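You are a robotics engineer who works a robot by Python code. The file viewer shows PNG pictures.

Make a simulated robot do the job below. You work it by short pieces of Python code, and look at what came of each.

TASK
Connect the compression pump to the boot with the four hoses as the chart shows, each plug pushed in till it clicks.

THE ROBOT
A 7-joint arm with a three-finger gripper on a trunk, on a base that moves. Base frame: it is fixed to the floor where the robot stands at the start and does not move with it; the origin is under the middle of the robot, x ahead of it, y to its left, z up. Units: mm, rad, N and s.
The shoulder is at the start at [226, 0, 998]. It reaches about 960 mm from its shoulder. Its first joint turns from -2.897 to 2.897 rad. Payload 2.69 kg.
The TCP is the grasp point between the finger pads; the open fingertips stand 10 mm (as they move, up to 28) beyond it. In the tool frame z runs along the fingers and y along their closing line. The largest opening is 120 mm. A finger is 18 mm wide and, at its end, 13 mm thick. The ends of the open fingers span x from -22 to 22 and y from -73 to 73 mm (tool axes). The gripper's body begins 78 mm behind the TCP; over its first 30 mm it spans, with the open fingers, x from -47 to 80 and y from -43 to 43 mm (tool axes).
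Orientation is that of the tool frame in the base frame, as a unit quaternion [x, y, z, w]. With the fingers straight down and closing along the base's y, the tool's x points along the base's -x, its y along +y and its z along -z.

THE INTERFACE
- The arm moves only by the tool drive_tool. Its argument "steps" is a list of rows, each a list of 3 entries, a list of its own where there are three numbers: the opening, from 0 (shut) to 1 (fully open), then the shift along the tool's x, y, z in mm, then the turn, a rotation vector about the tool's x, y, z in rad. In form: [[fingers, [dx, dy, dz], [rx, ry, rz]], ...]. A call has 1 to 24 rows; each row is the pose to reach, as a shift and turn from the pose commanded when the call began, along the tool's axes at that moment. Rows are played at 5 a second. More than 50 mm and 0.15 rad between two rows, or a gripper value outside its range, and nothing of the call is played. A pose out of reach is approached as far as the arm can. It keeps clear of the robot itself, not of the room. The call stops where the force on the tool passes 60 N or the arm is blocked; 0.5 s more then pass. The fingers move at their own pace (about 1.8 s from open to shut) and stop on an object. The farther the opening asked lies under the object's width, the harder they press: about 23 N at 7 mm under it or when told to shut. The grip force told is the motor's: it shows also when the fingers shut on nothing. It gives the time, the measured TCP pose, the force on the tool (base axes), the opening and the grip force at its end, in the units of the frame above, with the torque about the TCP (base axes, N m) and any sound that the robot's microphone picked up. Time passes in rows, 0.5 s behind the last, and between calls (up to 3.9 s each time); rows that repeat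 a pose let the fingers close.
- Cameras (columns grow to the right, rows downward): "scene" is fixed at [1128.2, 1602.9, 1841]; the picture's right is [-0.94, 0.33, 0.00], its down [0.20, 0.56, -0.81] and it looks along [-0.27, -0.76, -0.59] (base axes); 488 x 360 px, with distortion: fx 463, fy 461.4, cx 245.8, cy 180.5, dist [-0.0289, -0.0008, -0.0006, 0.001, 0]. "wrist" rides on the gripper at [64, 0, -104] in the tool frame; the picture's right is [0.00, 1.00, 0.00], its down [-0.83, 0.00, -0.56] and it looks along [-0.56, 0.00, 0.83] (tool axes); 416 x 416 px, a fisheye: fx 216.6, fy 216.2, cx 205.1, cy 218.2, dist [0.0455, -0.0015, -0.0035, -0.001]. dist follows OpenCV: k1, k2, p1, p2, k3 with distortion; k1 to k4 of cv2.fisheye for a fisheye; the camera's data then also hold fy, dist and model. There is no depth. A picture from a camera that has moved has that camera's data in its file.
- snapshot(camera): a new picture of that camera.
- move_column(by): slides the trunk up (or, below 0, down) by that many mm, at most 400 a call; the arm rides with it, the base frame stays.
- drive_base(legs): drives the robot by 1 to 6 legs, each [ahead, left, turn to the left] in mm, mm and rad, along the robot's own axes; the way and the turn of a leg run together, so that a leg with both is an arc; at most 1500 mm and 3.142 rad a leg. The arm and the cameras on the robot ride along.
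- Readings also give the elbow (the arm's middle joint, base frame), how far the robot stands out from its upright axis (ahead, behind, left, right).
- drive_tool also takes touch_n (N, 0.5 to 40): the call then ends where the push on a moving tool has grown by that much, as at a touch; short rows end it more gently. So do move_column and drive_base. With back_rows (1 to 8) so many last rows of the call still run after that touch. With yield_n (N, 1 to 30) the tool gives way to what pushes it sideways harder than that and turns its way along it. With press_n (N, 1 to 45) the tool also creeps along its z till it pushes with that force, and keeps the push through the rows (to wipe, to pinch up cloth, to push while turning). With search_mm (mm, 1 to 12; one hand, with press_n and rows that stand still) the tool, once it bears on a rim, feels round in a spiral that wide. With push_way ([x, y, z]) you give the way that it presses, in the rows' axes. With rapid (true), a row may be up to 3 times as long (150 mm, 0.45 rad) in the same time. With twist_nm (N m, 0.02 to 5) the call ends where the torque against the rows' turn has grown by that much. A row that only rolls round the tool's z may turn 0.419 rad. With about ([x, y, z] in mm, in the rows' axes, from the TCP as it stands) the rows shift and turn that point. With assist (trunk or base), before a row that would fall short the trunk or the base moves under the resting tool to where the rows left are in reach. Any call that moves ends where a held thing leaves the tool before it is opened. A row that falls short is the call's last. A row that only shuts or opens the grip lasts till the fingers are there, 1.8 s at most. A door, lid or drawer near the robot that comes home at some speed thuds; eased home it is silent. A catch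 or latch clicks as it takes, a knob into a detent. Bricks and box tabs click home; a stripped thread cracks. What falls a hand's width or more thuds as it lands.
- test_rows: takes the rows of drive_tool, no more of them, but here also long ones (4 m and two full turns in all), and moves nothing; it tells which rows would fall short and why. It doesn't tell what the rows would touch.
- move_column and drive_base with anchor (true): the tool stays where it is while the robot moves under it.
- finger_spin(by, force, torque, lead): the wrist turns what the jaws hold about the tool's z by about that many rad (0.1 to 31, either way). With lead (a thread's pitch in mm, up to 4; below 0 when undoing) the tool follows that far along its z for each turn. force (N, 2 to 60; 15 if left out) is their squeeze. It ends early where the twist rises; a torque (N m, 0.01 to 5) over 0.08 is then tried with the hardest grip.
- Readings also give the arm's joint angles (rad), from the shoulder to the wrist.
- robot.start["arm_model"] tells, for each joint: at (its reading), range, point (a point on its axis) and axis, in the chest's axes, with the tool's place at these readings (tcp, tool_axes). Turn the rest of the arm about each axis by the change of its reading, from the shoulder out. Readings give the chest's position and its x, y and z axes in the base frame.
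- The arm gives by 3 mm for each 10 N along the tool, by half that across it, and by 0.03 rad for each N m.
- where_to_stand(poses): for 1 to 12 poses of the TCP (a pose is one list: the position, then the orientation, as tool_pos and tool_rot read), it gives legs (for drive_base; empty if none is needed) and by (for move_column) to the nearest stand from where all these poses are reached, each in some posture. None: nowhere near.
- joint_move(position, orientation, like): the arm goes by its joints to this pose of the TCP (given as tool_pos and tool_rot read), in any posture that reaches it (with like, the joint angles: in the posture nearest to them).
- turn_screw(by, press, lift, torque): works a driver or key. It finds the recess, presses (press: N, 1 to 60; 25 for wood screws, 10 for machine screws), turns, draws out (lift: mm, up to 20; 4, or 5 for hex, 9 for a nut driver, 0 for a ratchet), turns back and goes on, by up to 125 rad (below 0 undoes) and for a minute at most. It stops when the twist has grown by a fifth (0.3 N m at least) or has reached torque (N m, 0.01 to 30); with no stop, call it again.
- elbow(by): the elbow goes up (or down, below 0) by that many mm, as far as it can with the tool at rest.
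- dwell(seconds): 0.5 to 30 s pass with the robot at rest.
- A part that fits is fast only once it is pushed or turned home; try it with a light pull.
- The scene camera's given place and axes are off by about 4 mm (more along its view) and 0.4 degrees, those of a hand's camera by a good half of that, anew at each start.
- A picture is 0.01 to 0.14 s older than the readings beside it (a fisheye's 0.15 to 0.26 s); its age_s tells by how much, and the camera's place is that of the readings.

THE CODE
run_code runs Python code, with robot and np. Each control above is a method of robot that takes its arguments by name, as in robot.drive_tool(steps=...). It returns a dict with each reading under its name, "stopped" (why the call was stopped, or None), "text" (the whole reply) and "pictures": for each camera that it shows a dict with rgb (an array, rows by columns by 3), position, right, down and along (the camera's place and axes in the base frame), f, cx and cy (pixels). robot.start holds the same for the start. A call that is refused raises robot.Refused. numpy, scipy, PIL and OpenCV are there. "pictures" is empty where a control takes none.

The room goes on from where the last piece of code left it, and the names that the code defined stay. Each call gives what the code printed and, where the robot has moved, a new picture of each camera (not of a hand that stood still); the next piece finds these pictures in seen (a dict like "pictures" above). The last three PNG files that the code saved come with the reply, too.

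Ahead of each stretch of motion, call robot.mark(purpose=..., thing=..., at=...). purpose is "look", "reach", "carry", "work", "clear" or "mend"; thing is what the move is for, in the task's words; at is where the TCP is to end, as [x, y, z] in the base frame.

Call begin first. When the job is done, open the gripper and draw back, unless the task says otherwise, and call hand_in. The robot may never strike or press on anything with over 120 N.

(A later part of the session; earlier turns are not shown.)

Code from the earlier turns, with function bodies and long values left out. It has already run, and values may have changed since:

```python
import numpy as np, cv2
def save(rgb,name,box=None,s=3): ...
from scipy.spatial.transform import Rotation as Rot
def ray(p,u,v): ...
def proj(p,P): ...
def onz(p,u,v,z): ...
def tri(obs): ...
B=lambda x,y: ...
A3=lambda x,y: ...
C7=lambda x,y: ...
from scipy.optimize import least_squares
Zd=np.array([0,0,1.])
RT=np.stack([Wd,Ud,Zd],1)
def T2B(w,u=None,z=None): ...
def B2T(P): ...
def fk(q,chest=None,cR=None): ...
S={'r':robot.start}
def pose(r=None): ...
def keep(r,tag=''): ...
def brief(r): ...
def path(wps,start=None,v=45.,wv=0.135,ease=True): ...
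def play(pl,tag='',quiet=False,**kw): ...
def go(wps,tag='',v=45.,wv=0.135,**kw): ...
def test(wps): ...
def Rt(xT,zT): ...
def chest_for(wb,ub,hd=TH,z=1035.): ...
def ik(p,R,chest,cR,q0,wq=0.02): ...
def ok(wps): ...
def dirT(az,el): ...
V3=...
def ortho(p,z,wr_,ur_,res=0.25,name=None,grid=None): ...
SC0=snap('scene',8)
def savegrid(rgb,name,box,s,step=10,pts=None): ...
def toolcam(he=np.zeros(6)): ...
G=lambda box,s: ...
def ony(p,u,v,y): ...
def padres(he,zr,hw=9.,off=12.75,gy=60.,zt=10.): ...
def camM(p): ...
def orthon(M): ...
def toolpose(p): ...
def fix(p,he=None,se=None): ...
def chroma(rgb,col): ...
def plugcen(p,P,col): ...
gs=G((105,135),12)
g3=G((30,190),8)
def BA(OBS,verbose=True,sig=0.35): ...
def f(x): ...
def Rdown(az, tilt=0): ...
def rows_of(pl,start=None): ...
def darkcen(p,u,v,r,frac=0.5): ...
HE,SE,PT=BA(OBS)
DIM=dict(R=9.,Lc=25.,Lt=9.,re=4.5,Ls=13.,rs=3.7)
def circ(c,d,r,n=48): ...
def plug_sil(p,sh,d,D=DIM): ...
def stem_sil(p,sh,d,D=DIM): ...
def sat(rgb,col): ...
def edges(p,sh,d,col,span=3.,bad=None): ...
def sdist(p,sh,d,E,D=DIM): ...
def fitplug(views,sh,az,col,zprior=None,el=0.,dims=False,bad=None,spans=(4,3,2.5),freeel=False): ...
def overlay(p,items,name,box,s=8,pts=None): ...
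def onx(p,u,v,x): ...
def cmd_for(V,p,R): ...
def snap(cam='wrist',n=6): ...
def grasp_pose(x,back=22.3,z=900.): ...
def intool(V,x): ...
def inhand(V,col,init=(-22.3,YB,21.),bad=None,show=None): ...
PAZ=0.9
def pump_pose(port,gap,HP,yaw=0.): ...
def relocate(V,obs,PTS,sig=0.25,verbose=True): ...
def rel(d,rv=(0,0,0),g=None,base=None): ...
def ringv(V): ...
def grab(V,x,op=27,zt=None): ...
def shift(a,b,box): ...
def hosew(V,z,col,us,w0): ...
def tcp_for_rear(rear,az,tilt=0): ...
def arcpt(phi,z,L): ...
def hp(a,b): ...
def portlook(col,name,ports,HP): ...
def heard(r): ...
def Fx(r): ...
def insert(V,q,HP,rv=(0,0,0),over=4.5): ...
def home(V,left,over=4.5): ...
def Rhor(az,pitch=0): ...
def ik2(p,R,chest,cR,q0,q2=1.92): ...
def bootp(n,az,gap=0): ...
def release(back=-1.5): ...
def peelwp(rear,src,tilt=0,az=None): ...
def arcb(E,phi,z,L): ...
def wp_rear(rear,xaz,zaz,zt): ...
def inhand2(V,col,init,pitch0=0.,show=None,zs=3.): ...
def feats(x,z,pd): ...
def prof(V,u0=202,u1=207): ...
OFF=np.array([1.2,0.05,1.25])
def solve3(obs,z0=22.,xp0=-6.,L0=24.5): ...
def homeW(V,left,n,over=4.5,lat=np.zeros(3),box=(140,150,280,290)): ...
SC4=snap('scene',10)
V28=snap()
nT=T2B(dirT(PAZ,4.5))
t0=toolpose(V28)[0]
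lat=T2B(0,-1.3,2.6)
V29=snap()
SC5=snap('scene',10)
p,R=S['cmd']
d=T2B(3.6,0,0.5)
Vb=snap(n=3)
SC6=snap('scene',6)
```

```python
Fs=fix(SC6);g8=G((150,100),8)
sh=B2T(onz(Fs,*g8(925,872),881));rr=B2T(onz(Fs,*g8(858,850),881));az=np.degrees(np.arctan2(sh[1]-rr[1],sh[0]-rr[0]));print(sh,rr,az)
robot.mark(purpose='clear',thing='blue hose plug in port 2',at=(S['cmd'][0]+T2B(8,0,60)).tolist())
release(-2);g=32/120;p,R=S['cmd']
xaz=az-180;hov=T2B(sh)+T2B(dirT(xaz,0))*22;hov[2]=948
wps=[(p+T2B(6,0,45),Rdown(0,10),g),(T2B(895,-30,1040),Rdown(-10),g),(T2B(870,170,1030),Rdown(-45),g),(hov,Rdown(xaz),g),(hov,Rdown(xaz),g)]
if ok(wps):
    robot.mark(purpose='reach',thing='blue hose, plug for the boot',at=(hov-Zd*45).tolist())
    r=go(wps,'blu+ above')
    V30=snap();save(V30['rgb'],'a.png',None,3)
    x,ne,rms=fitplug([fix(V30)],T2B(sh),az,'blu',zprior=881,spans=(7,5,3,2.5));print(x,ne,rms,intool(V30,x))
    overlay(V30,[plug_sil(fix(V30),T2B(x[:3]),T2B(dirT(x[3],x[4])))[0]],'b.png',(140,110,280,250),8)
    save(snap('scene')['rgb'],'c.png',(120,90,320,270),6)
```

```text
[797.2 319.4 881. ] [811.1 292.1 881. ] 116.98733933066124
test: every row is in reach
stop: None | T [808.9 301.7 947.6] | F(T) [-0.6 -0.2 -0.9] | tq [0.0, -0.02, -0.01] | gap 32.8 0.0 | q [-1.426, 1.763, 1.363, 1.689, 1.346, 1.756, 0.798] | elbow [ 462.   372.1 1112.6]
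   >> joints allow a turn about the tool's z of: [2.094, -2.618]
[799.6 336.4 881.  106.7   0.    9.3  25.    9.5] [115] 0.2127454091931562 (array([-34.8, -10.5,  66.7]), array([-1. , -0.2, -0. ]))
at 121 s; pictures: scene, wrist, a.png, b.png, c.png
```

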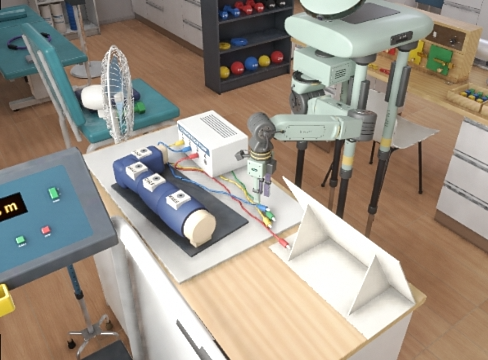

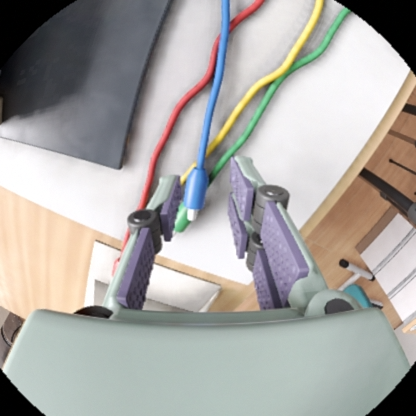

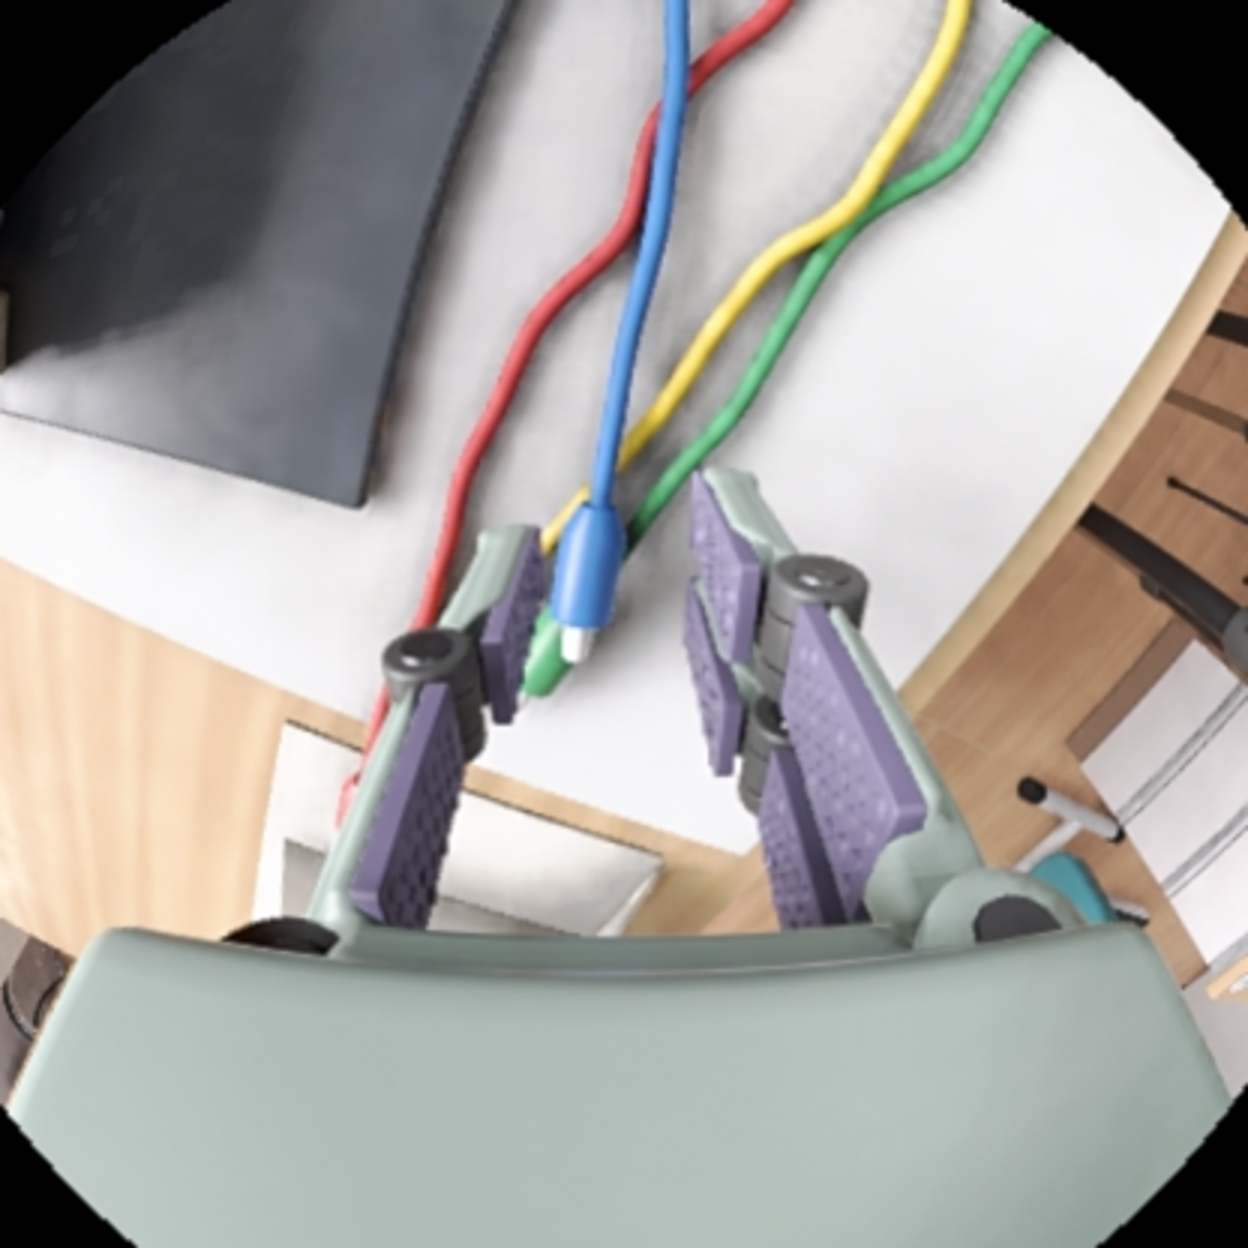

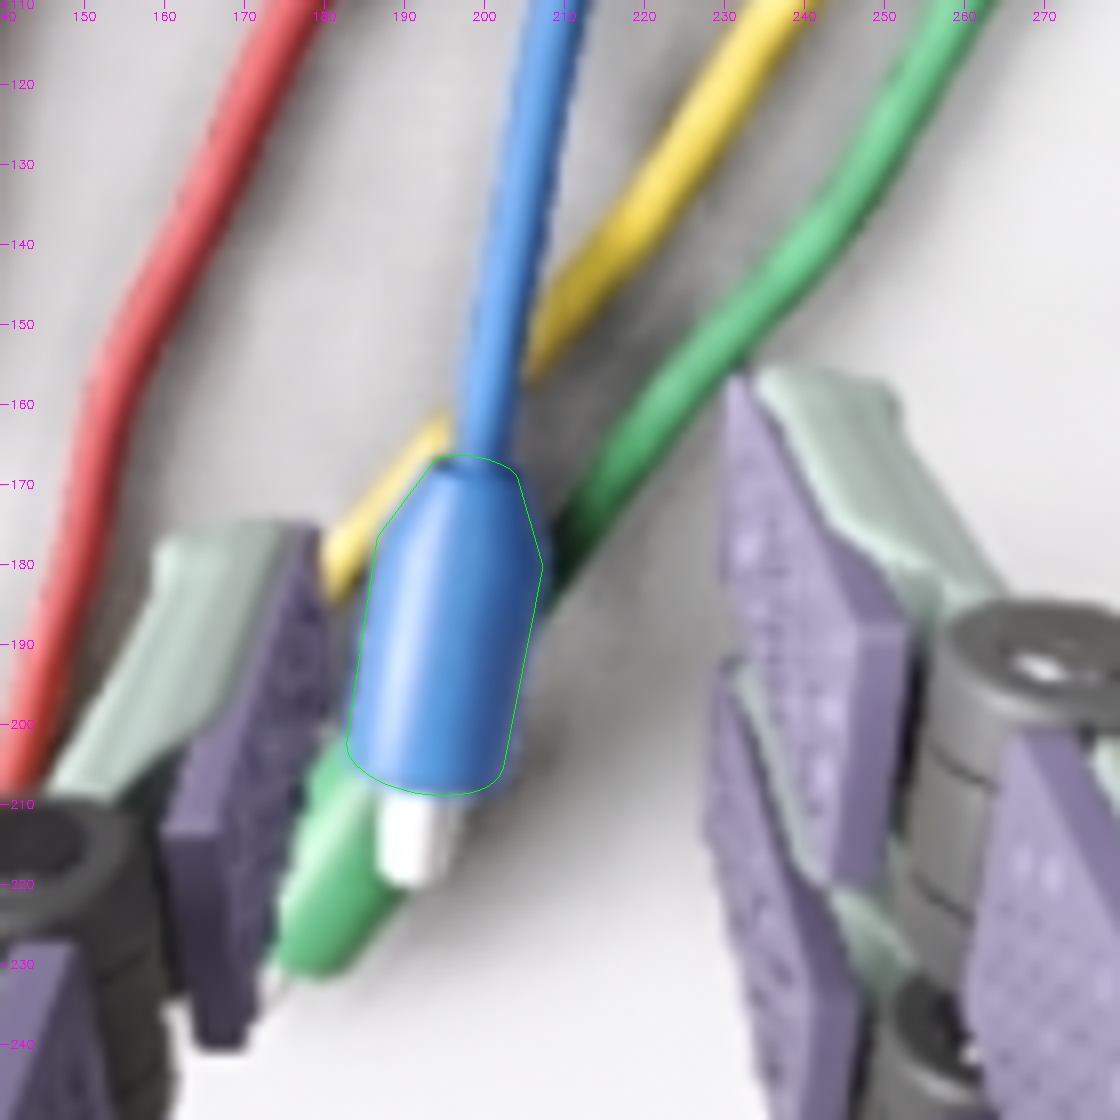

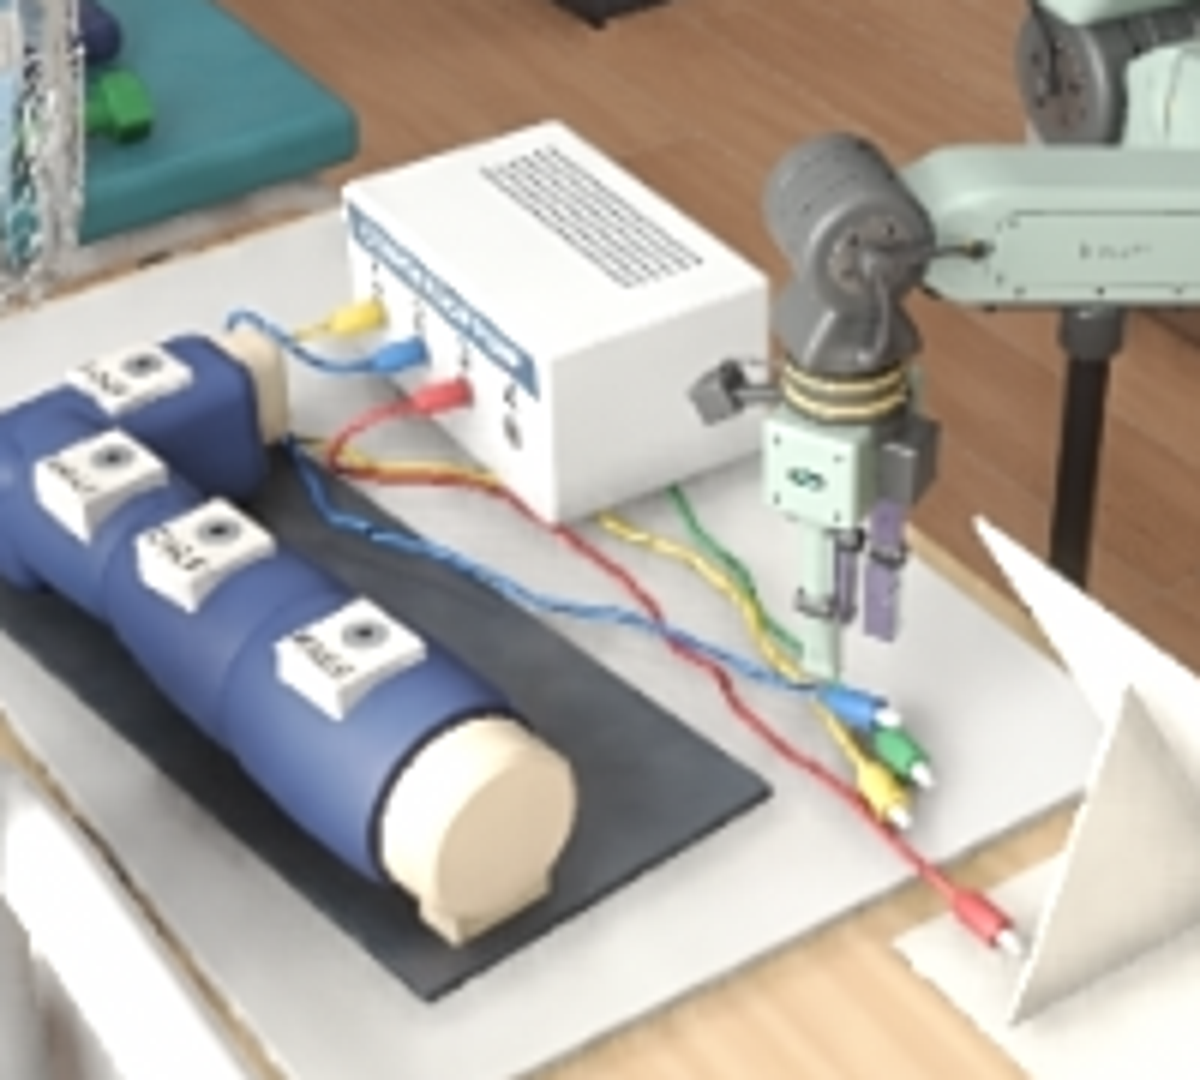

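```python
SC7=snap('scene',10);Fs=fix(SC7);F=fix(V30)
cs=plugcen(Fs,T2B(805,316,886),'blu');cw=plugcen(F,T2B(803,320,885),'blu');print(B2T(tri([(Fs,*cs),(F,*cw)])[0]))
DIM['R']=9.
for z in (884,886,888,890):
    x,ne,rms=fitplug([F],T2B(799.6,334,z),106.7,'blu',zprior=z,freeel=True,spans=(4,3,2.5));print(x,ne,round(rms,3))
# leg: radius from silhouette rays
a0=B2T(PT['ANKLE']);a1=B2T(PT['KNEE']);ax=(a1-a0);ax[2]=0;ax/=np.linalg.norm(ax)
def raydist(p,uv,za):
    o,d=ray(p,*uv);o=B2T(o);d=B2T(d);c=np.array([a0[0],a0[1],za]);n=np.cross(d,ax);n/=np.linalg.norm(n)
    s=np.linalg.lstsq(np.stack([ax,-d],1),o-c,rcond=None)[0];return round(abs((o-c)@n),1),round(a0[1]+s[0]*ax[1])
F3=fix(V3)
for za in (928,934,940):
    print(za,[raydist(F3,g3(*q),za) for q in [(700,128),(850,120),(1000,118),(1150,135),(1400,135)]],[raydist(F3,g3(*q),za) for q in [(700,412),(790,432),(1100,488),(1250,512)]])
    print('   ',[raydist(fix(SC0),gs(*q),za) for q in [(300,650),(390,705),(480,850),(640,960)]])
```

```text
[806.6 315.8 890.5]
[800.2 334.9 884.  106.7   0.1   9.1  25.    9.5] [118] 0.186
[800.6 333.9 886.  106.6  -0.5   9.   25.    9.5] [119] 0.187
[800.8 333.4 888.  106.5   3.9   9.   25.    9.5] [122] 0.181
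[800.9 333.2 890.  106.2  10.8   9.   25.    9.5] [122] 0.201
928 [(np.float64(35.7), 36), (np.float64(41.6), 82), (np.float64(45.7), 127), (np.float64(44.3), 171), (np.float64(50.5), 243)] [(np.float64(48.8), 44), (np.float64(52.0), 72), (np.float64(60.1), 165), (np.float64(63.7), 208)]
    [(np.float64(42.2), -9), (np.float64(38.0), 33), (np.float64(52.5), 96), (np.float64(47.6), 166)]
934 [(np.float64(40.1), 37), (np.float64(45.9), 83), (np.float64(49.9), 127), (np.float64(48.6), 171), (np.float64(54.7), 243)] [(np.float64(43.9), 45), (np.float64(47.1), 73), (np.float64(55.1), 165), (np.float64(58.6), 208)]
    [(np.float64(45.3), -3), (np.float64(41.1), 38), (np.float64(55.5), 101), (np.float64(50.6), 170)]
940 [(np.float64(44.4), 39), (np.float64(50.1), 84), (np.float64(54.2), 128), (np.float64(52.8), 171), (np.float64(58.9), 243)] [(np.float64(38.9), 46), (np.float64(42.1), 74), (np.float64(50.1), 165), (np.float64(53.6), 208)]
    [(np.float64(48.4), 2), (np.float64(44.2), 43), (np.float64(58.5), 106), (np.float64(53.7), 175)]
at 121 s; pictures: none, as the robot has not moved
```

```python
def boxpts(lo,hi,st=8):
    g=[np.linspace(a,b,max(2,int(np.ceil((b-a)/st))+1)) for a,b in zip(lo,hi)]
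    P=np.stack(np.meshgrid(*g),-1).reshape(-1,3);m=np.zeros(len(P),bool)
    for k in range(3): m|=(P[:,k]==g[k][0])|(P[:,k]==g[k][-1])
    return P[m]
HAND=np.vstack([boxpts((-47,-43,-150),(42,43,-78)),boxpts((42,-20,-125),(85,20,-80)),boxpts((-36,-36,-200),(36,36,-150)),boxpts((-23,-40,-78),(23,40,-25))])
def sdbox(P,c,h,az=0):
    q=(P-np.array(c))@Rot.from_euler('z',az,degrees=True).as_matrix();d=np.abs(q)-np.array(h)
    return np.linalg.norm(np.maximum(d,0),axis=1)+np.minimum(d.max(1),0)
PUMP=dict(c=(768,-55,938),h=(80,125,64),az=-0.8)
def obst(P):
    o={'pump':sdbox(P,**PUMP)}
    c=np.array([a0[0],a0[1],936.5]);s=np.clip((P-c)@ax,-110,345);r=np.interp(s,[-110,30,70,125,165,230,345],[44,43,47,52,52,57,58])
    o['leg']=np.linalg.norm(P-c-s[:,None]*ax,axis=1)-r
    o['foot']=np.minimum(sdbox(P,(1055,-80,930),(85,36,49),7.5),sdbox(P,(955,-98,928),(24,23,38),7.5))
    for n in ('FOOT','ANKLE','CALF','KNEE'):
        q=B2T(PT[n]);o[n]=sdbox(P,q+np.array([9,1,-12]),(27,26,12),7.5)
        if n in DONE: o[n+' plug']=sdbox(P,q+np.array([0,0,25]),(9,9,25))
    o['chart']=sdbox((P-np.array([771,650,985]))@Rot.from_euler('y',29.4,degrees=True).as_matrix(),(0,0,0),(3,199,138))
    o['table']=sdbox(P,(930,226,820),(277,620,50))
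    return o
DONE=[]
def chest_now():
    r=S['r'];return np.array(r['chest position'],float),np.array(r['chest axes'],float).T
def clear(p,R,q0=None,q2=1.85,skip=()):
    P=(HAND@R.T+p)@RT;res={k:v.min() for k,v in obst(P).items()}
    wrist=B2T(p-R[:,2]*235);C=[wrist]
    if q0 is not None:
        ch,cR=chest_now();q,e=ik2(p,R,ch,cR,np.array(q0,float),q2);pts=fk(q,ch,cR)[2]
        C+=[B2T(pts[5]+(pts[3]-pts[5])*f) for f in np.linspace(0,1,10)]
    for k,v in obst(np.array(C)).items(): res[k+'/arm']=v.min()-50
    s=sorted((v,k) for k,v in res.items() if k not in skip)[:3]
    return [(k,round(float(v))) for v,k in s]
def boot_pose(n,az,pitch,SH,gap=0.):
    R=Rhor(az,pitch);return PT[n]+Zd*gap-R@SH,R
for pitch in (0,10):
    pr=np.radians(pitch);SH=np.array([-6-17.2*np.cos(pr),.5,(22.5 if pitch==0 else 24.5)+17.2*np.sin(pr)])
    for n,azs in (('ANKLE',(-20,-27,-34,-41)),('FOOT',(-48,-54,-60,-66)),('CALF',(-10,-25)),('KNEE',(-10,-25))):
        for az in azs: print(pitch,n,az,clear(*boot_pose(n,az,pitch,SH),q0=[-1,1.9,2,1.6,2,-.5,-.6],skip=(n,)))
```

```text
0 ANKLE -20 [('pump/arm', -20), ('leg', 14), ('pump', 18)]
0 ANKLE -27 [('pump/arm', 9), ('leg', 11), ('CALF', 15)]
0 ANKLE -34 [('leg', 6), ('CALF', 7), ('pump/arm', 38)]
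0 ANKLE -41 [('leg', -4), ('CALF', -1), ('foot', 58)]
0 FOOT -48 [('pump/arm', -9), ('pump', 4), ('foot', 5)]
0 FOOT -54 [('foot', 5), ('pump/arm', 14), ('pump', 21)]
0 FOOT -60 [('foot', 5), ('leg', 27), ('ANKLE', 34)]
0 FOOT -66 [('foot', 5), ('leg', 20), ('ANKLE', 28)]
0 CALF -10 [('leg', 18), ('pump/arm', 40), ('pump', 46)]
0 CALF -25 [('leg', 12), ('KNEE', 38), ('ANKLE', 84)]
0 KNEE -10 [('leg', 18), ('CALF', 91), ('table/arm', 107)]
0 KNEE -25 [('leg', 12), ('chart/arm', 49), ('chart', 94)]
10 ANKLE -20 [('pump/arm', 13), ('CALF', 21), ('pump', 21)]
10 ANKLE -27 [('CALF', 15), ('leg', 20), ('pump', 28)]
10 ANKLE -34 [('CALF', 8), ('leg', 18), ('pump', 51)]
10 ANKLE -41 [('CALF', 6), ('leg', 12), ('foot', 63)]
10 FOOT -48 [('pump', 9), ('pump/arm', 13), ('foot', 14)]
10 FOOT -54 [('foot', 14), ('pump', 22), ('pump/arm', 30)]
10 FOOT -60 [('foot', 14), ('leg', 34), ('ANKLE', 36)]
10 FOOT -66 [('foot', 14), ('ANKLE', 29), ('leg', 30)]
10 CALF -10 [('leg', 27), ('pump', 50), ('KNEE', 54)]
10 CALF -25 [('leg', 21), ('KNEE', 38), ('ANKLE', 89)]
10 KNEE -10 [('leg', 27), ('CALF', 95), ('chart/arm', 112)]
10 KNEE -25 [('leg', 22), ('chart/arm', 51), ('chart', 93)]
at 121 s; pictures: none, as the robot has not moved
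```

```python
def SHof(pitch,z0,l=17.2):
    pr=np.radians(pitch);return np.array([-6-l*np.cos(pr),.5,z0+l*np.sin(pr)])
def grab2(V,x,tilt,z0,op=26,el=0.):
    R=Rdown(x[3]+180,tilt);p=T2B(x[:3])-R@SHof(tilt-el,z0)
    pg,Rg=cmd_for(V,p,R)
    r=go([(pg+Zd*22,Rg,op/120),(pg,Rg,op/120)],'down',v=15,touch_n=4)
    return r
x=np.array([800.7,333.6,887,106.5,0])
r=grab2(V30,x,10,24.5)
V31=snap();save(V31['rgb'],'a.png',(120,100,300,280),6)
x2,ne,rms=fitplug([fix(V31),fix(V30)],T2B(x[:3]),106.5,'blu',freeel=True);print(x2,ne,rms,intool(V31,x2),SHof(10,24.5))
```

```text
stop: None | T [811.3 307.8 911. ] | F(T) [-0.1  0.8  0. ] | tq [-0.01, -0.01, -0.01] | gap 26.7 0.0 | q [-1.384, 1.777, 1.47, 1.754, 1.494, 1.744, 0.922] | elbow [ 477.9  369.1 1114.2]
   >> joints allow a turn about the tool's z of: [2.094, -3.84]
[801.3 331.8 887.1 108.2 -11.6   9.   25.    9.5] [68, 117] 0.7168646210685786 (array([-21.5,   2.4,  28.5]), array([-0.9,  0. ,  0.4])) [-22.9   0.5  27.5]
at 123 s; pictures: scene, wrist, a.png
```

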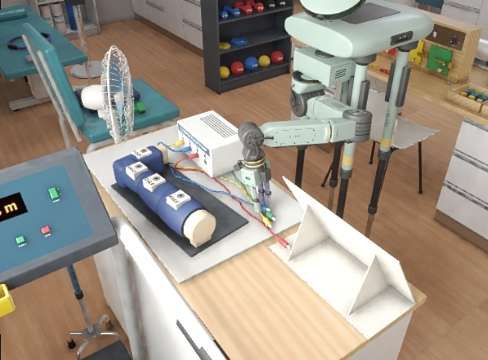

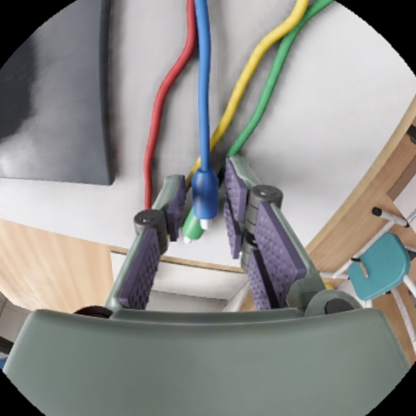

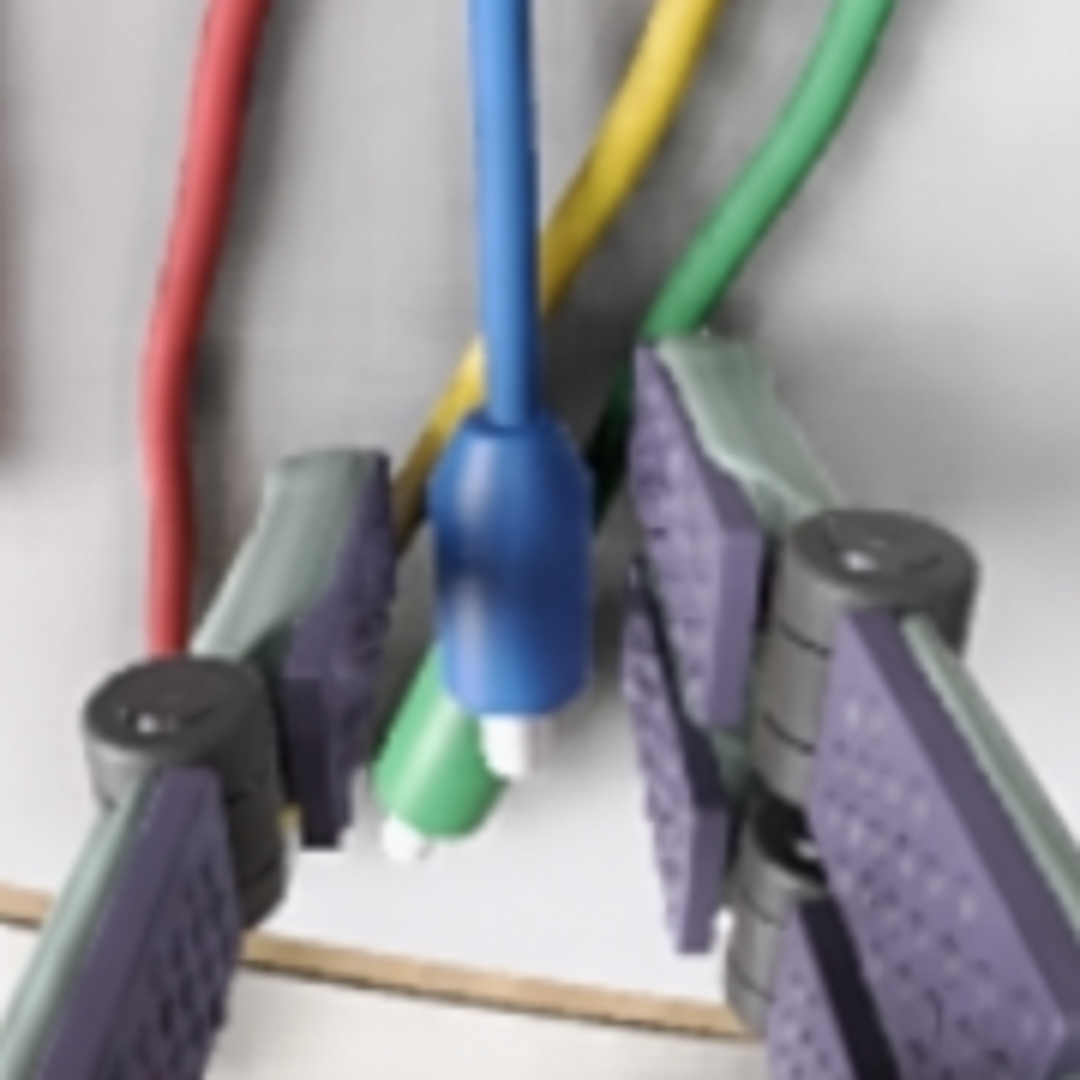

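```python
def featsW(F,sh,d):
    v=lambda c,r:proj(F,circ(c,d,r,200))[:,1].max()
    return np.array([v(sh-d*34.5,4.5),v(sh,9),max(v(sh+d*12,4),v(sh+d*13.5,2.8))])
def fitfull(views,x0,col,obs):
    x=np.array(x0,float)
    for sp in (5,3,2.5):
        Es=[edges(F,T2B(x[:3]),T2B(dirT(x[3],x[4])),col,sp) for F in views]
        def f(y):
            o=[]
            for i,(F,E,ob) in enumerate(zip(views,Es,obs)):
                sh=T2B(y[:3])+(T2B(y[5:8]) if i else 0);d=T2B(dirT(y[3],y[4]))
                o+=[sdist(F,sh,d,E)/0.6,(featsW(F,sh,d)+OFF-ob)/0.15]
            return np.r_[np.concatenate(o),y[5:8]/0.8]
        s=least_squares(f,np.r_[x,0,0,0],loss='soft_l1');x=s.x[:5]
    return s.x,[len(E) for E in Es]
y,ne=fitfull([fix(V31),fix(V30)],[800.7,330,890,106.5,8],'blu',[np.array([171.2,219.2,229.8]),np.array([168.9,209.1,220.3])])
print(y,ne);a,b=intool(V31,y);print(a,np.degrees(np.arcsin(b[2])))
F=fix(V31);overlay(V31,[plug_sil(F,T2B(y[:3]),T2B(dirT(y[3],y[4])))[0],stem_sil(F,T2B(y[:3]),T2B(dirT(y[3],y[4])))],'b.png',(175,155,235,245),10)
```

```text
[803.6 329.7 887.4 106.9   7.   -2.3   3.8   0.3] [147, 62]
[-18.9   0.8  27.7] 3.356685034203632
at 123 s; pictures: b.png
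```

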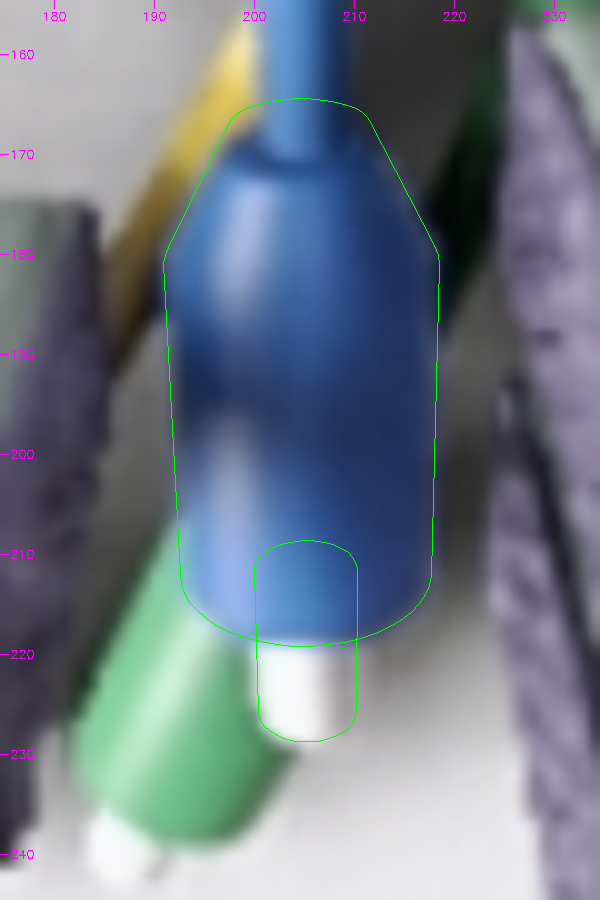

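```python
r=play([rel([2,0.2,1.2],g=24/120),rel([4,0.3,2.6],g=22/120)],'adj',touch_n=4)
r=play([rel([0,0,0],g=0)]*2,'close')
V32=snap();savegrid(V32['rgb'],'b.png',(175,155,235,255),10)
if r['finger_gap']>15 and r['finger_gap']<20:
    robot.mark(purpose='carry',thing='blue hose plug to the ANKLE port',at=boot_pose('ANKLE',-28,5,SHof(5,24))[0].tolist())
    p,R=S['cmd']
    r=go([(p+T2B(6,-14,45),R,0)],'lift',v=25)
    V33=snap();savegrid(V33['rgb'],'c.png',(175,155,235,255),10);save(V33['rgb'],'a.png',None,3)
```

```text
stop: None | T [810.9 303.6 909.7] | F(T) [-0.4  1.1  2.7] | tq [-0.02, 0.04, -0.06] | gap 21.9 0.4 | q [-1.379, 1.775, 1.473, 1.758, 1.494, 1.742, 0.915] | elbow [ 477.3  370.  1110.2]
   >> joints allow a turn about the tool's z of: [2.094, -3.84]
stop: None | T [811.1 303.  909.4] | F(T) [-1.8  1.   2.8] | tq [-0.04, 0.07, 0.02] | gap 17.7 23.4 | q [-1.377, 1.775, 1.473, 1.758, 1.494, 1.742, 0.915] | elbow [ 478.9  370.7 1111.9]
   >> mean force: [-1.19, 0.34, 2.32]
   >> joints allow a turn about the tool's z of: [2.094, -3.84]
stop: None | T [817.6 291.  953.3] | F(T) [0.3 0.  0.2] | tq [0.0, 0.01, 0.05] | gap 18.1 23.1 | q [-1.346, 1.834, 1.415, 1.717, 1.428, 1.796, 0.908] | elbow [ 488.7  356.5 1137.9]
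   >> joints allow a turn about the tool's z of: [2.094, -3.142]
at 126 s; pictures: scene, wrist, b.png, c.png, a.png
```

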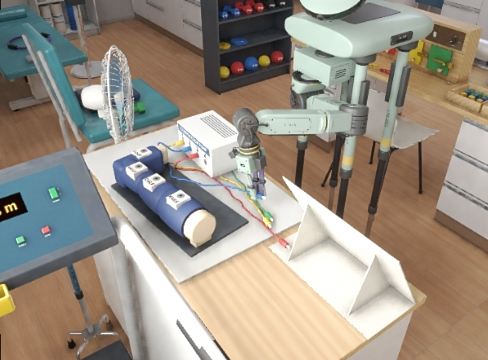

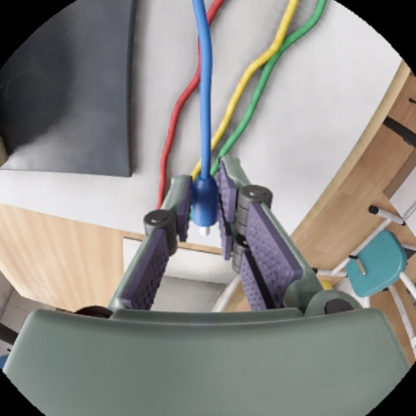

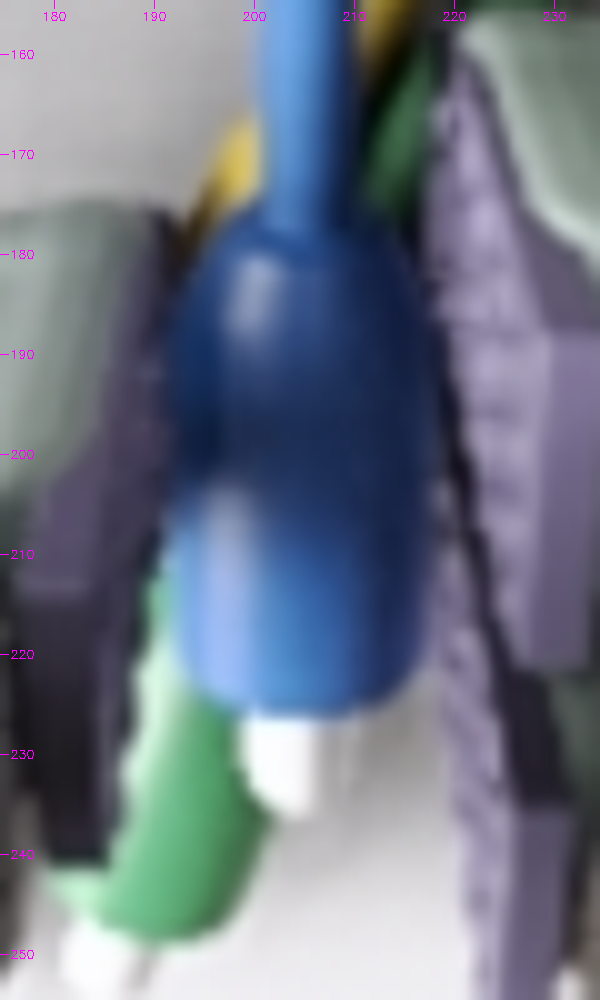

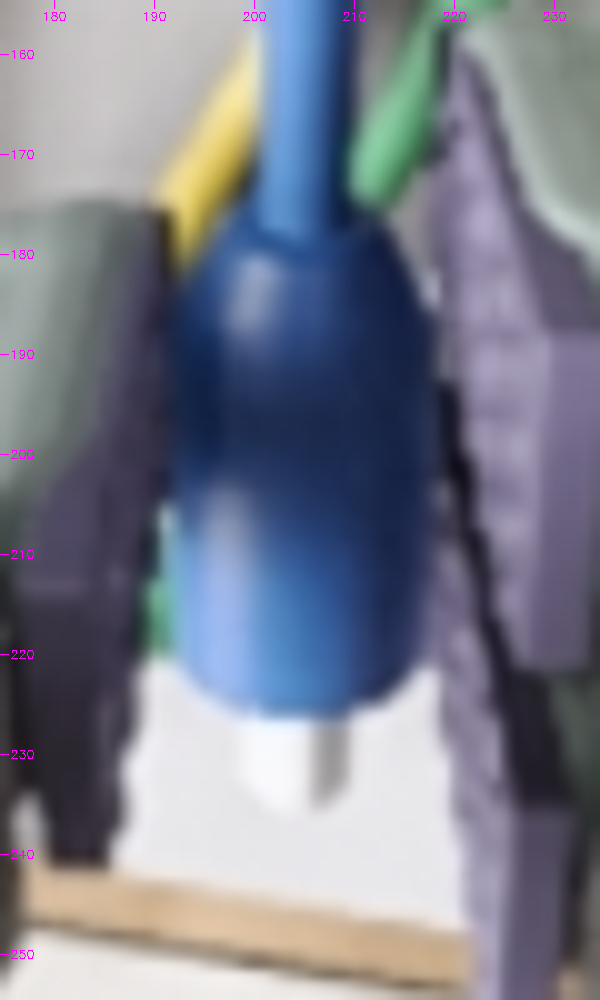

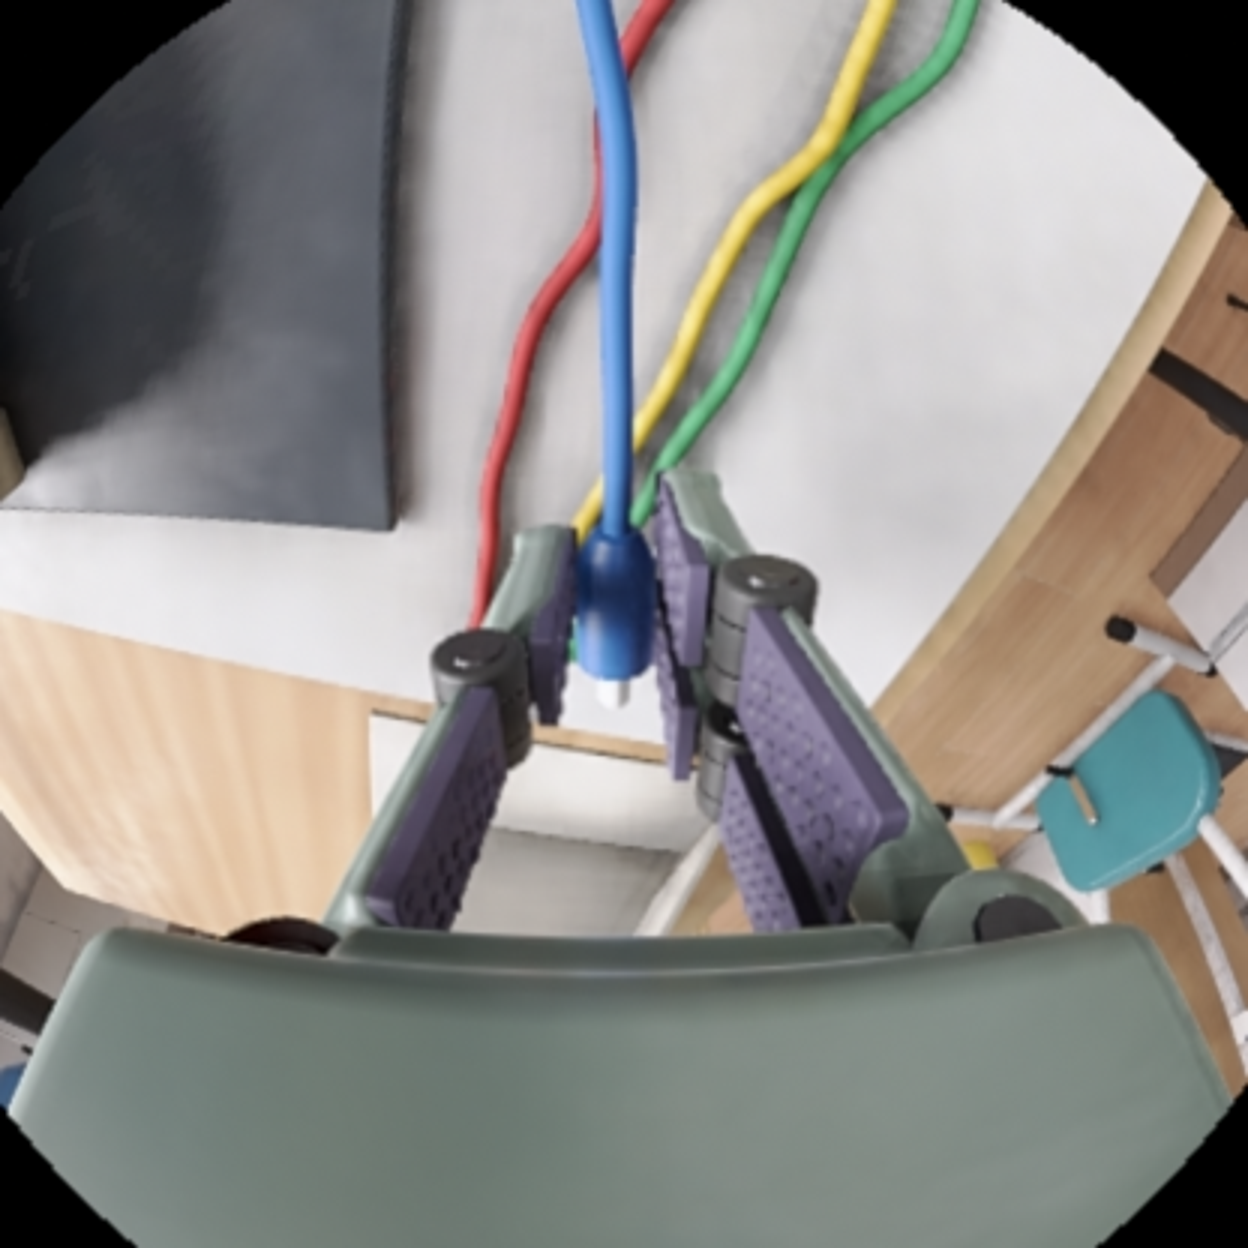

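```python
def solveH(obs,z0,zs=1.5):
    def f(x):
        p=np.radians(x[2]);return np.r_[(feats(*x)+OFF-obs)/0.35,((x[1]-(-6-x[0])*np.tan(p))-z0)/zs]
    s=least_squares(f,[-22,z0,0]);x=s.x;p=np.radians(x[2]);tip=np.array([x[0]-13.5*np.cos(p),x[1]+13.5*np.sin(p)])
    print('shoulder',x[:2],'pitch',round(x[2],1),'tip',tip,'res',np.round(s.fun,1));return x,tip
xh,tip=solveH(np.array([179.6,226.4,236.0]),23.5)
SH=np.array([xh[0],0.3,xh[1]]);pit=5
def pathclear(wps,skip=()):
    pl=path(wps);worst={}
    for p,R,g in pl:
        for k,v in clear(p,R,skip=skip): worst[k]=min(worst.get(k,1e9),v)
    print('path clearance',sorted(worst.items(),key=lambda a:a[1])[:4])
pa,Ra=boot_pose('ANKLE',-28,pit+8,SH,62)
wps=[(T2B(865,215,1030),Rhor(-50,58),0),(T2B(975,100,1085),Rhor(-34,28),0),(pa,Ra,0),(pa,Ra,0)]
pb,Rb=boot_pose('ANKLE',-28,pit,SH,0)
pathclear(wps);print(clear(pb,Rb,skip=('ANKLE',)))
if ok(wps+[(pb,Rb,0)]):
    r=go(wps,'ankle high',v=35,wv=0.11)
    V34=snap();save(V34['rgb'],'a.png',None,3)
    save(snap('scene')['rgb'],'c.png',(100,70,320,270),6)
```

```text
shoulder [-22.9  24.9] pitch 4.5 tip [-36.3  26. ] res [-0.   0.1 -0.1  0.1]
path clearance [('CALF', 69), ('ANKLE', 76), ('leg', 82), ('pump', 90)]
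[('CALF', 14), ('leg', 15), ('pump/arm', 20)]
test: every row is in reach
stop: None | T [1073.4   18.9 1079.6] | F(T) [-1.1  0.1 -0.1] | tq [0.03, -0.03, 0.01] | gap 18.1 22.8 | q [-1.038, 1.494, 1.255, 1.765, 1.969, 0.588, -0.374] | elbow [ 591.7  326.6 1018.4]
   >> joints allow a turn about the tool's z of: [4.712, -3.665]
at 130 s; pictures: scene, wrist, a.png, c.png
```

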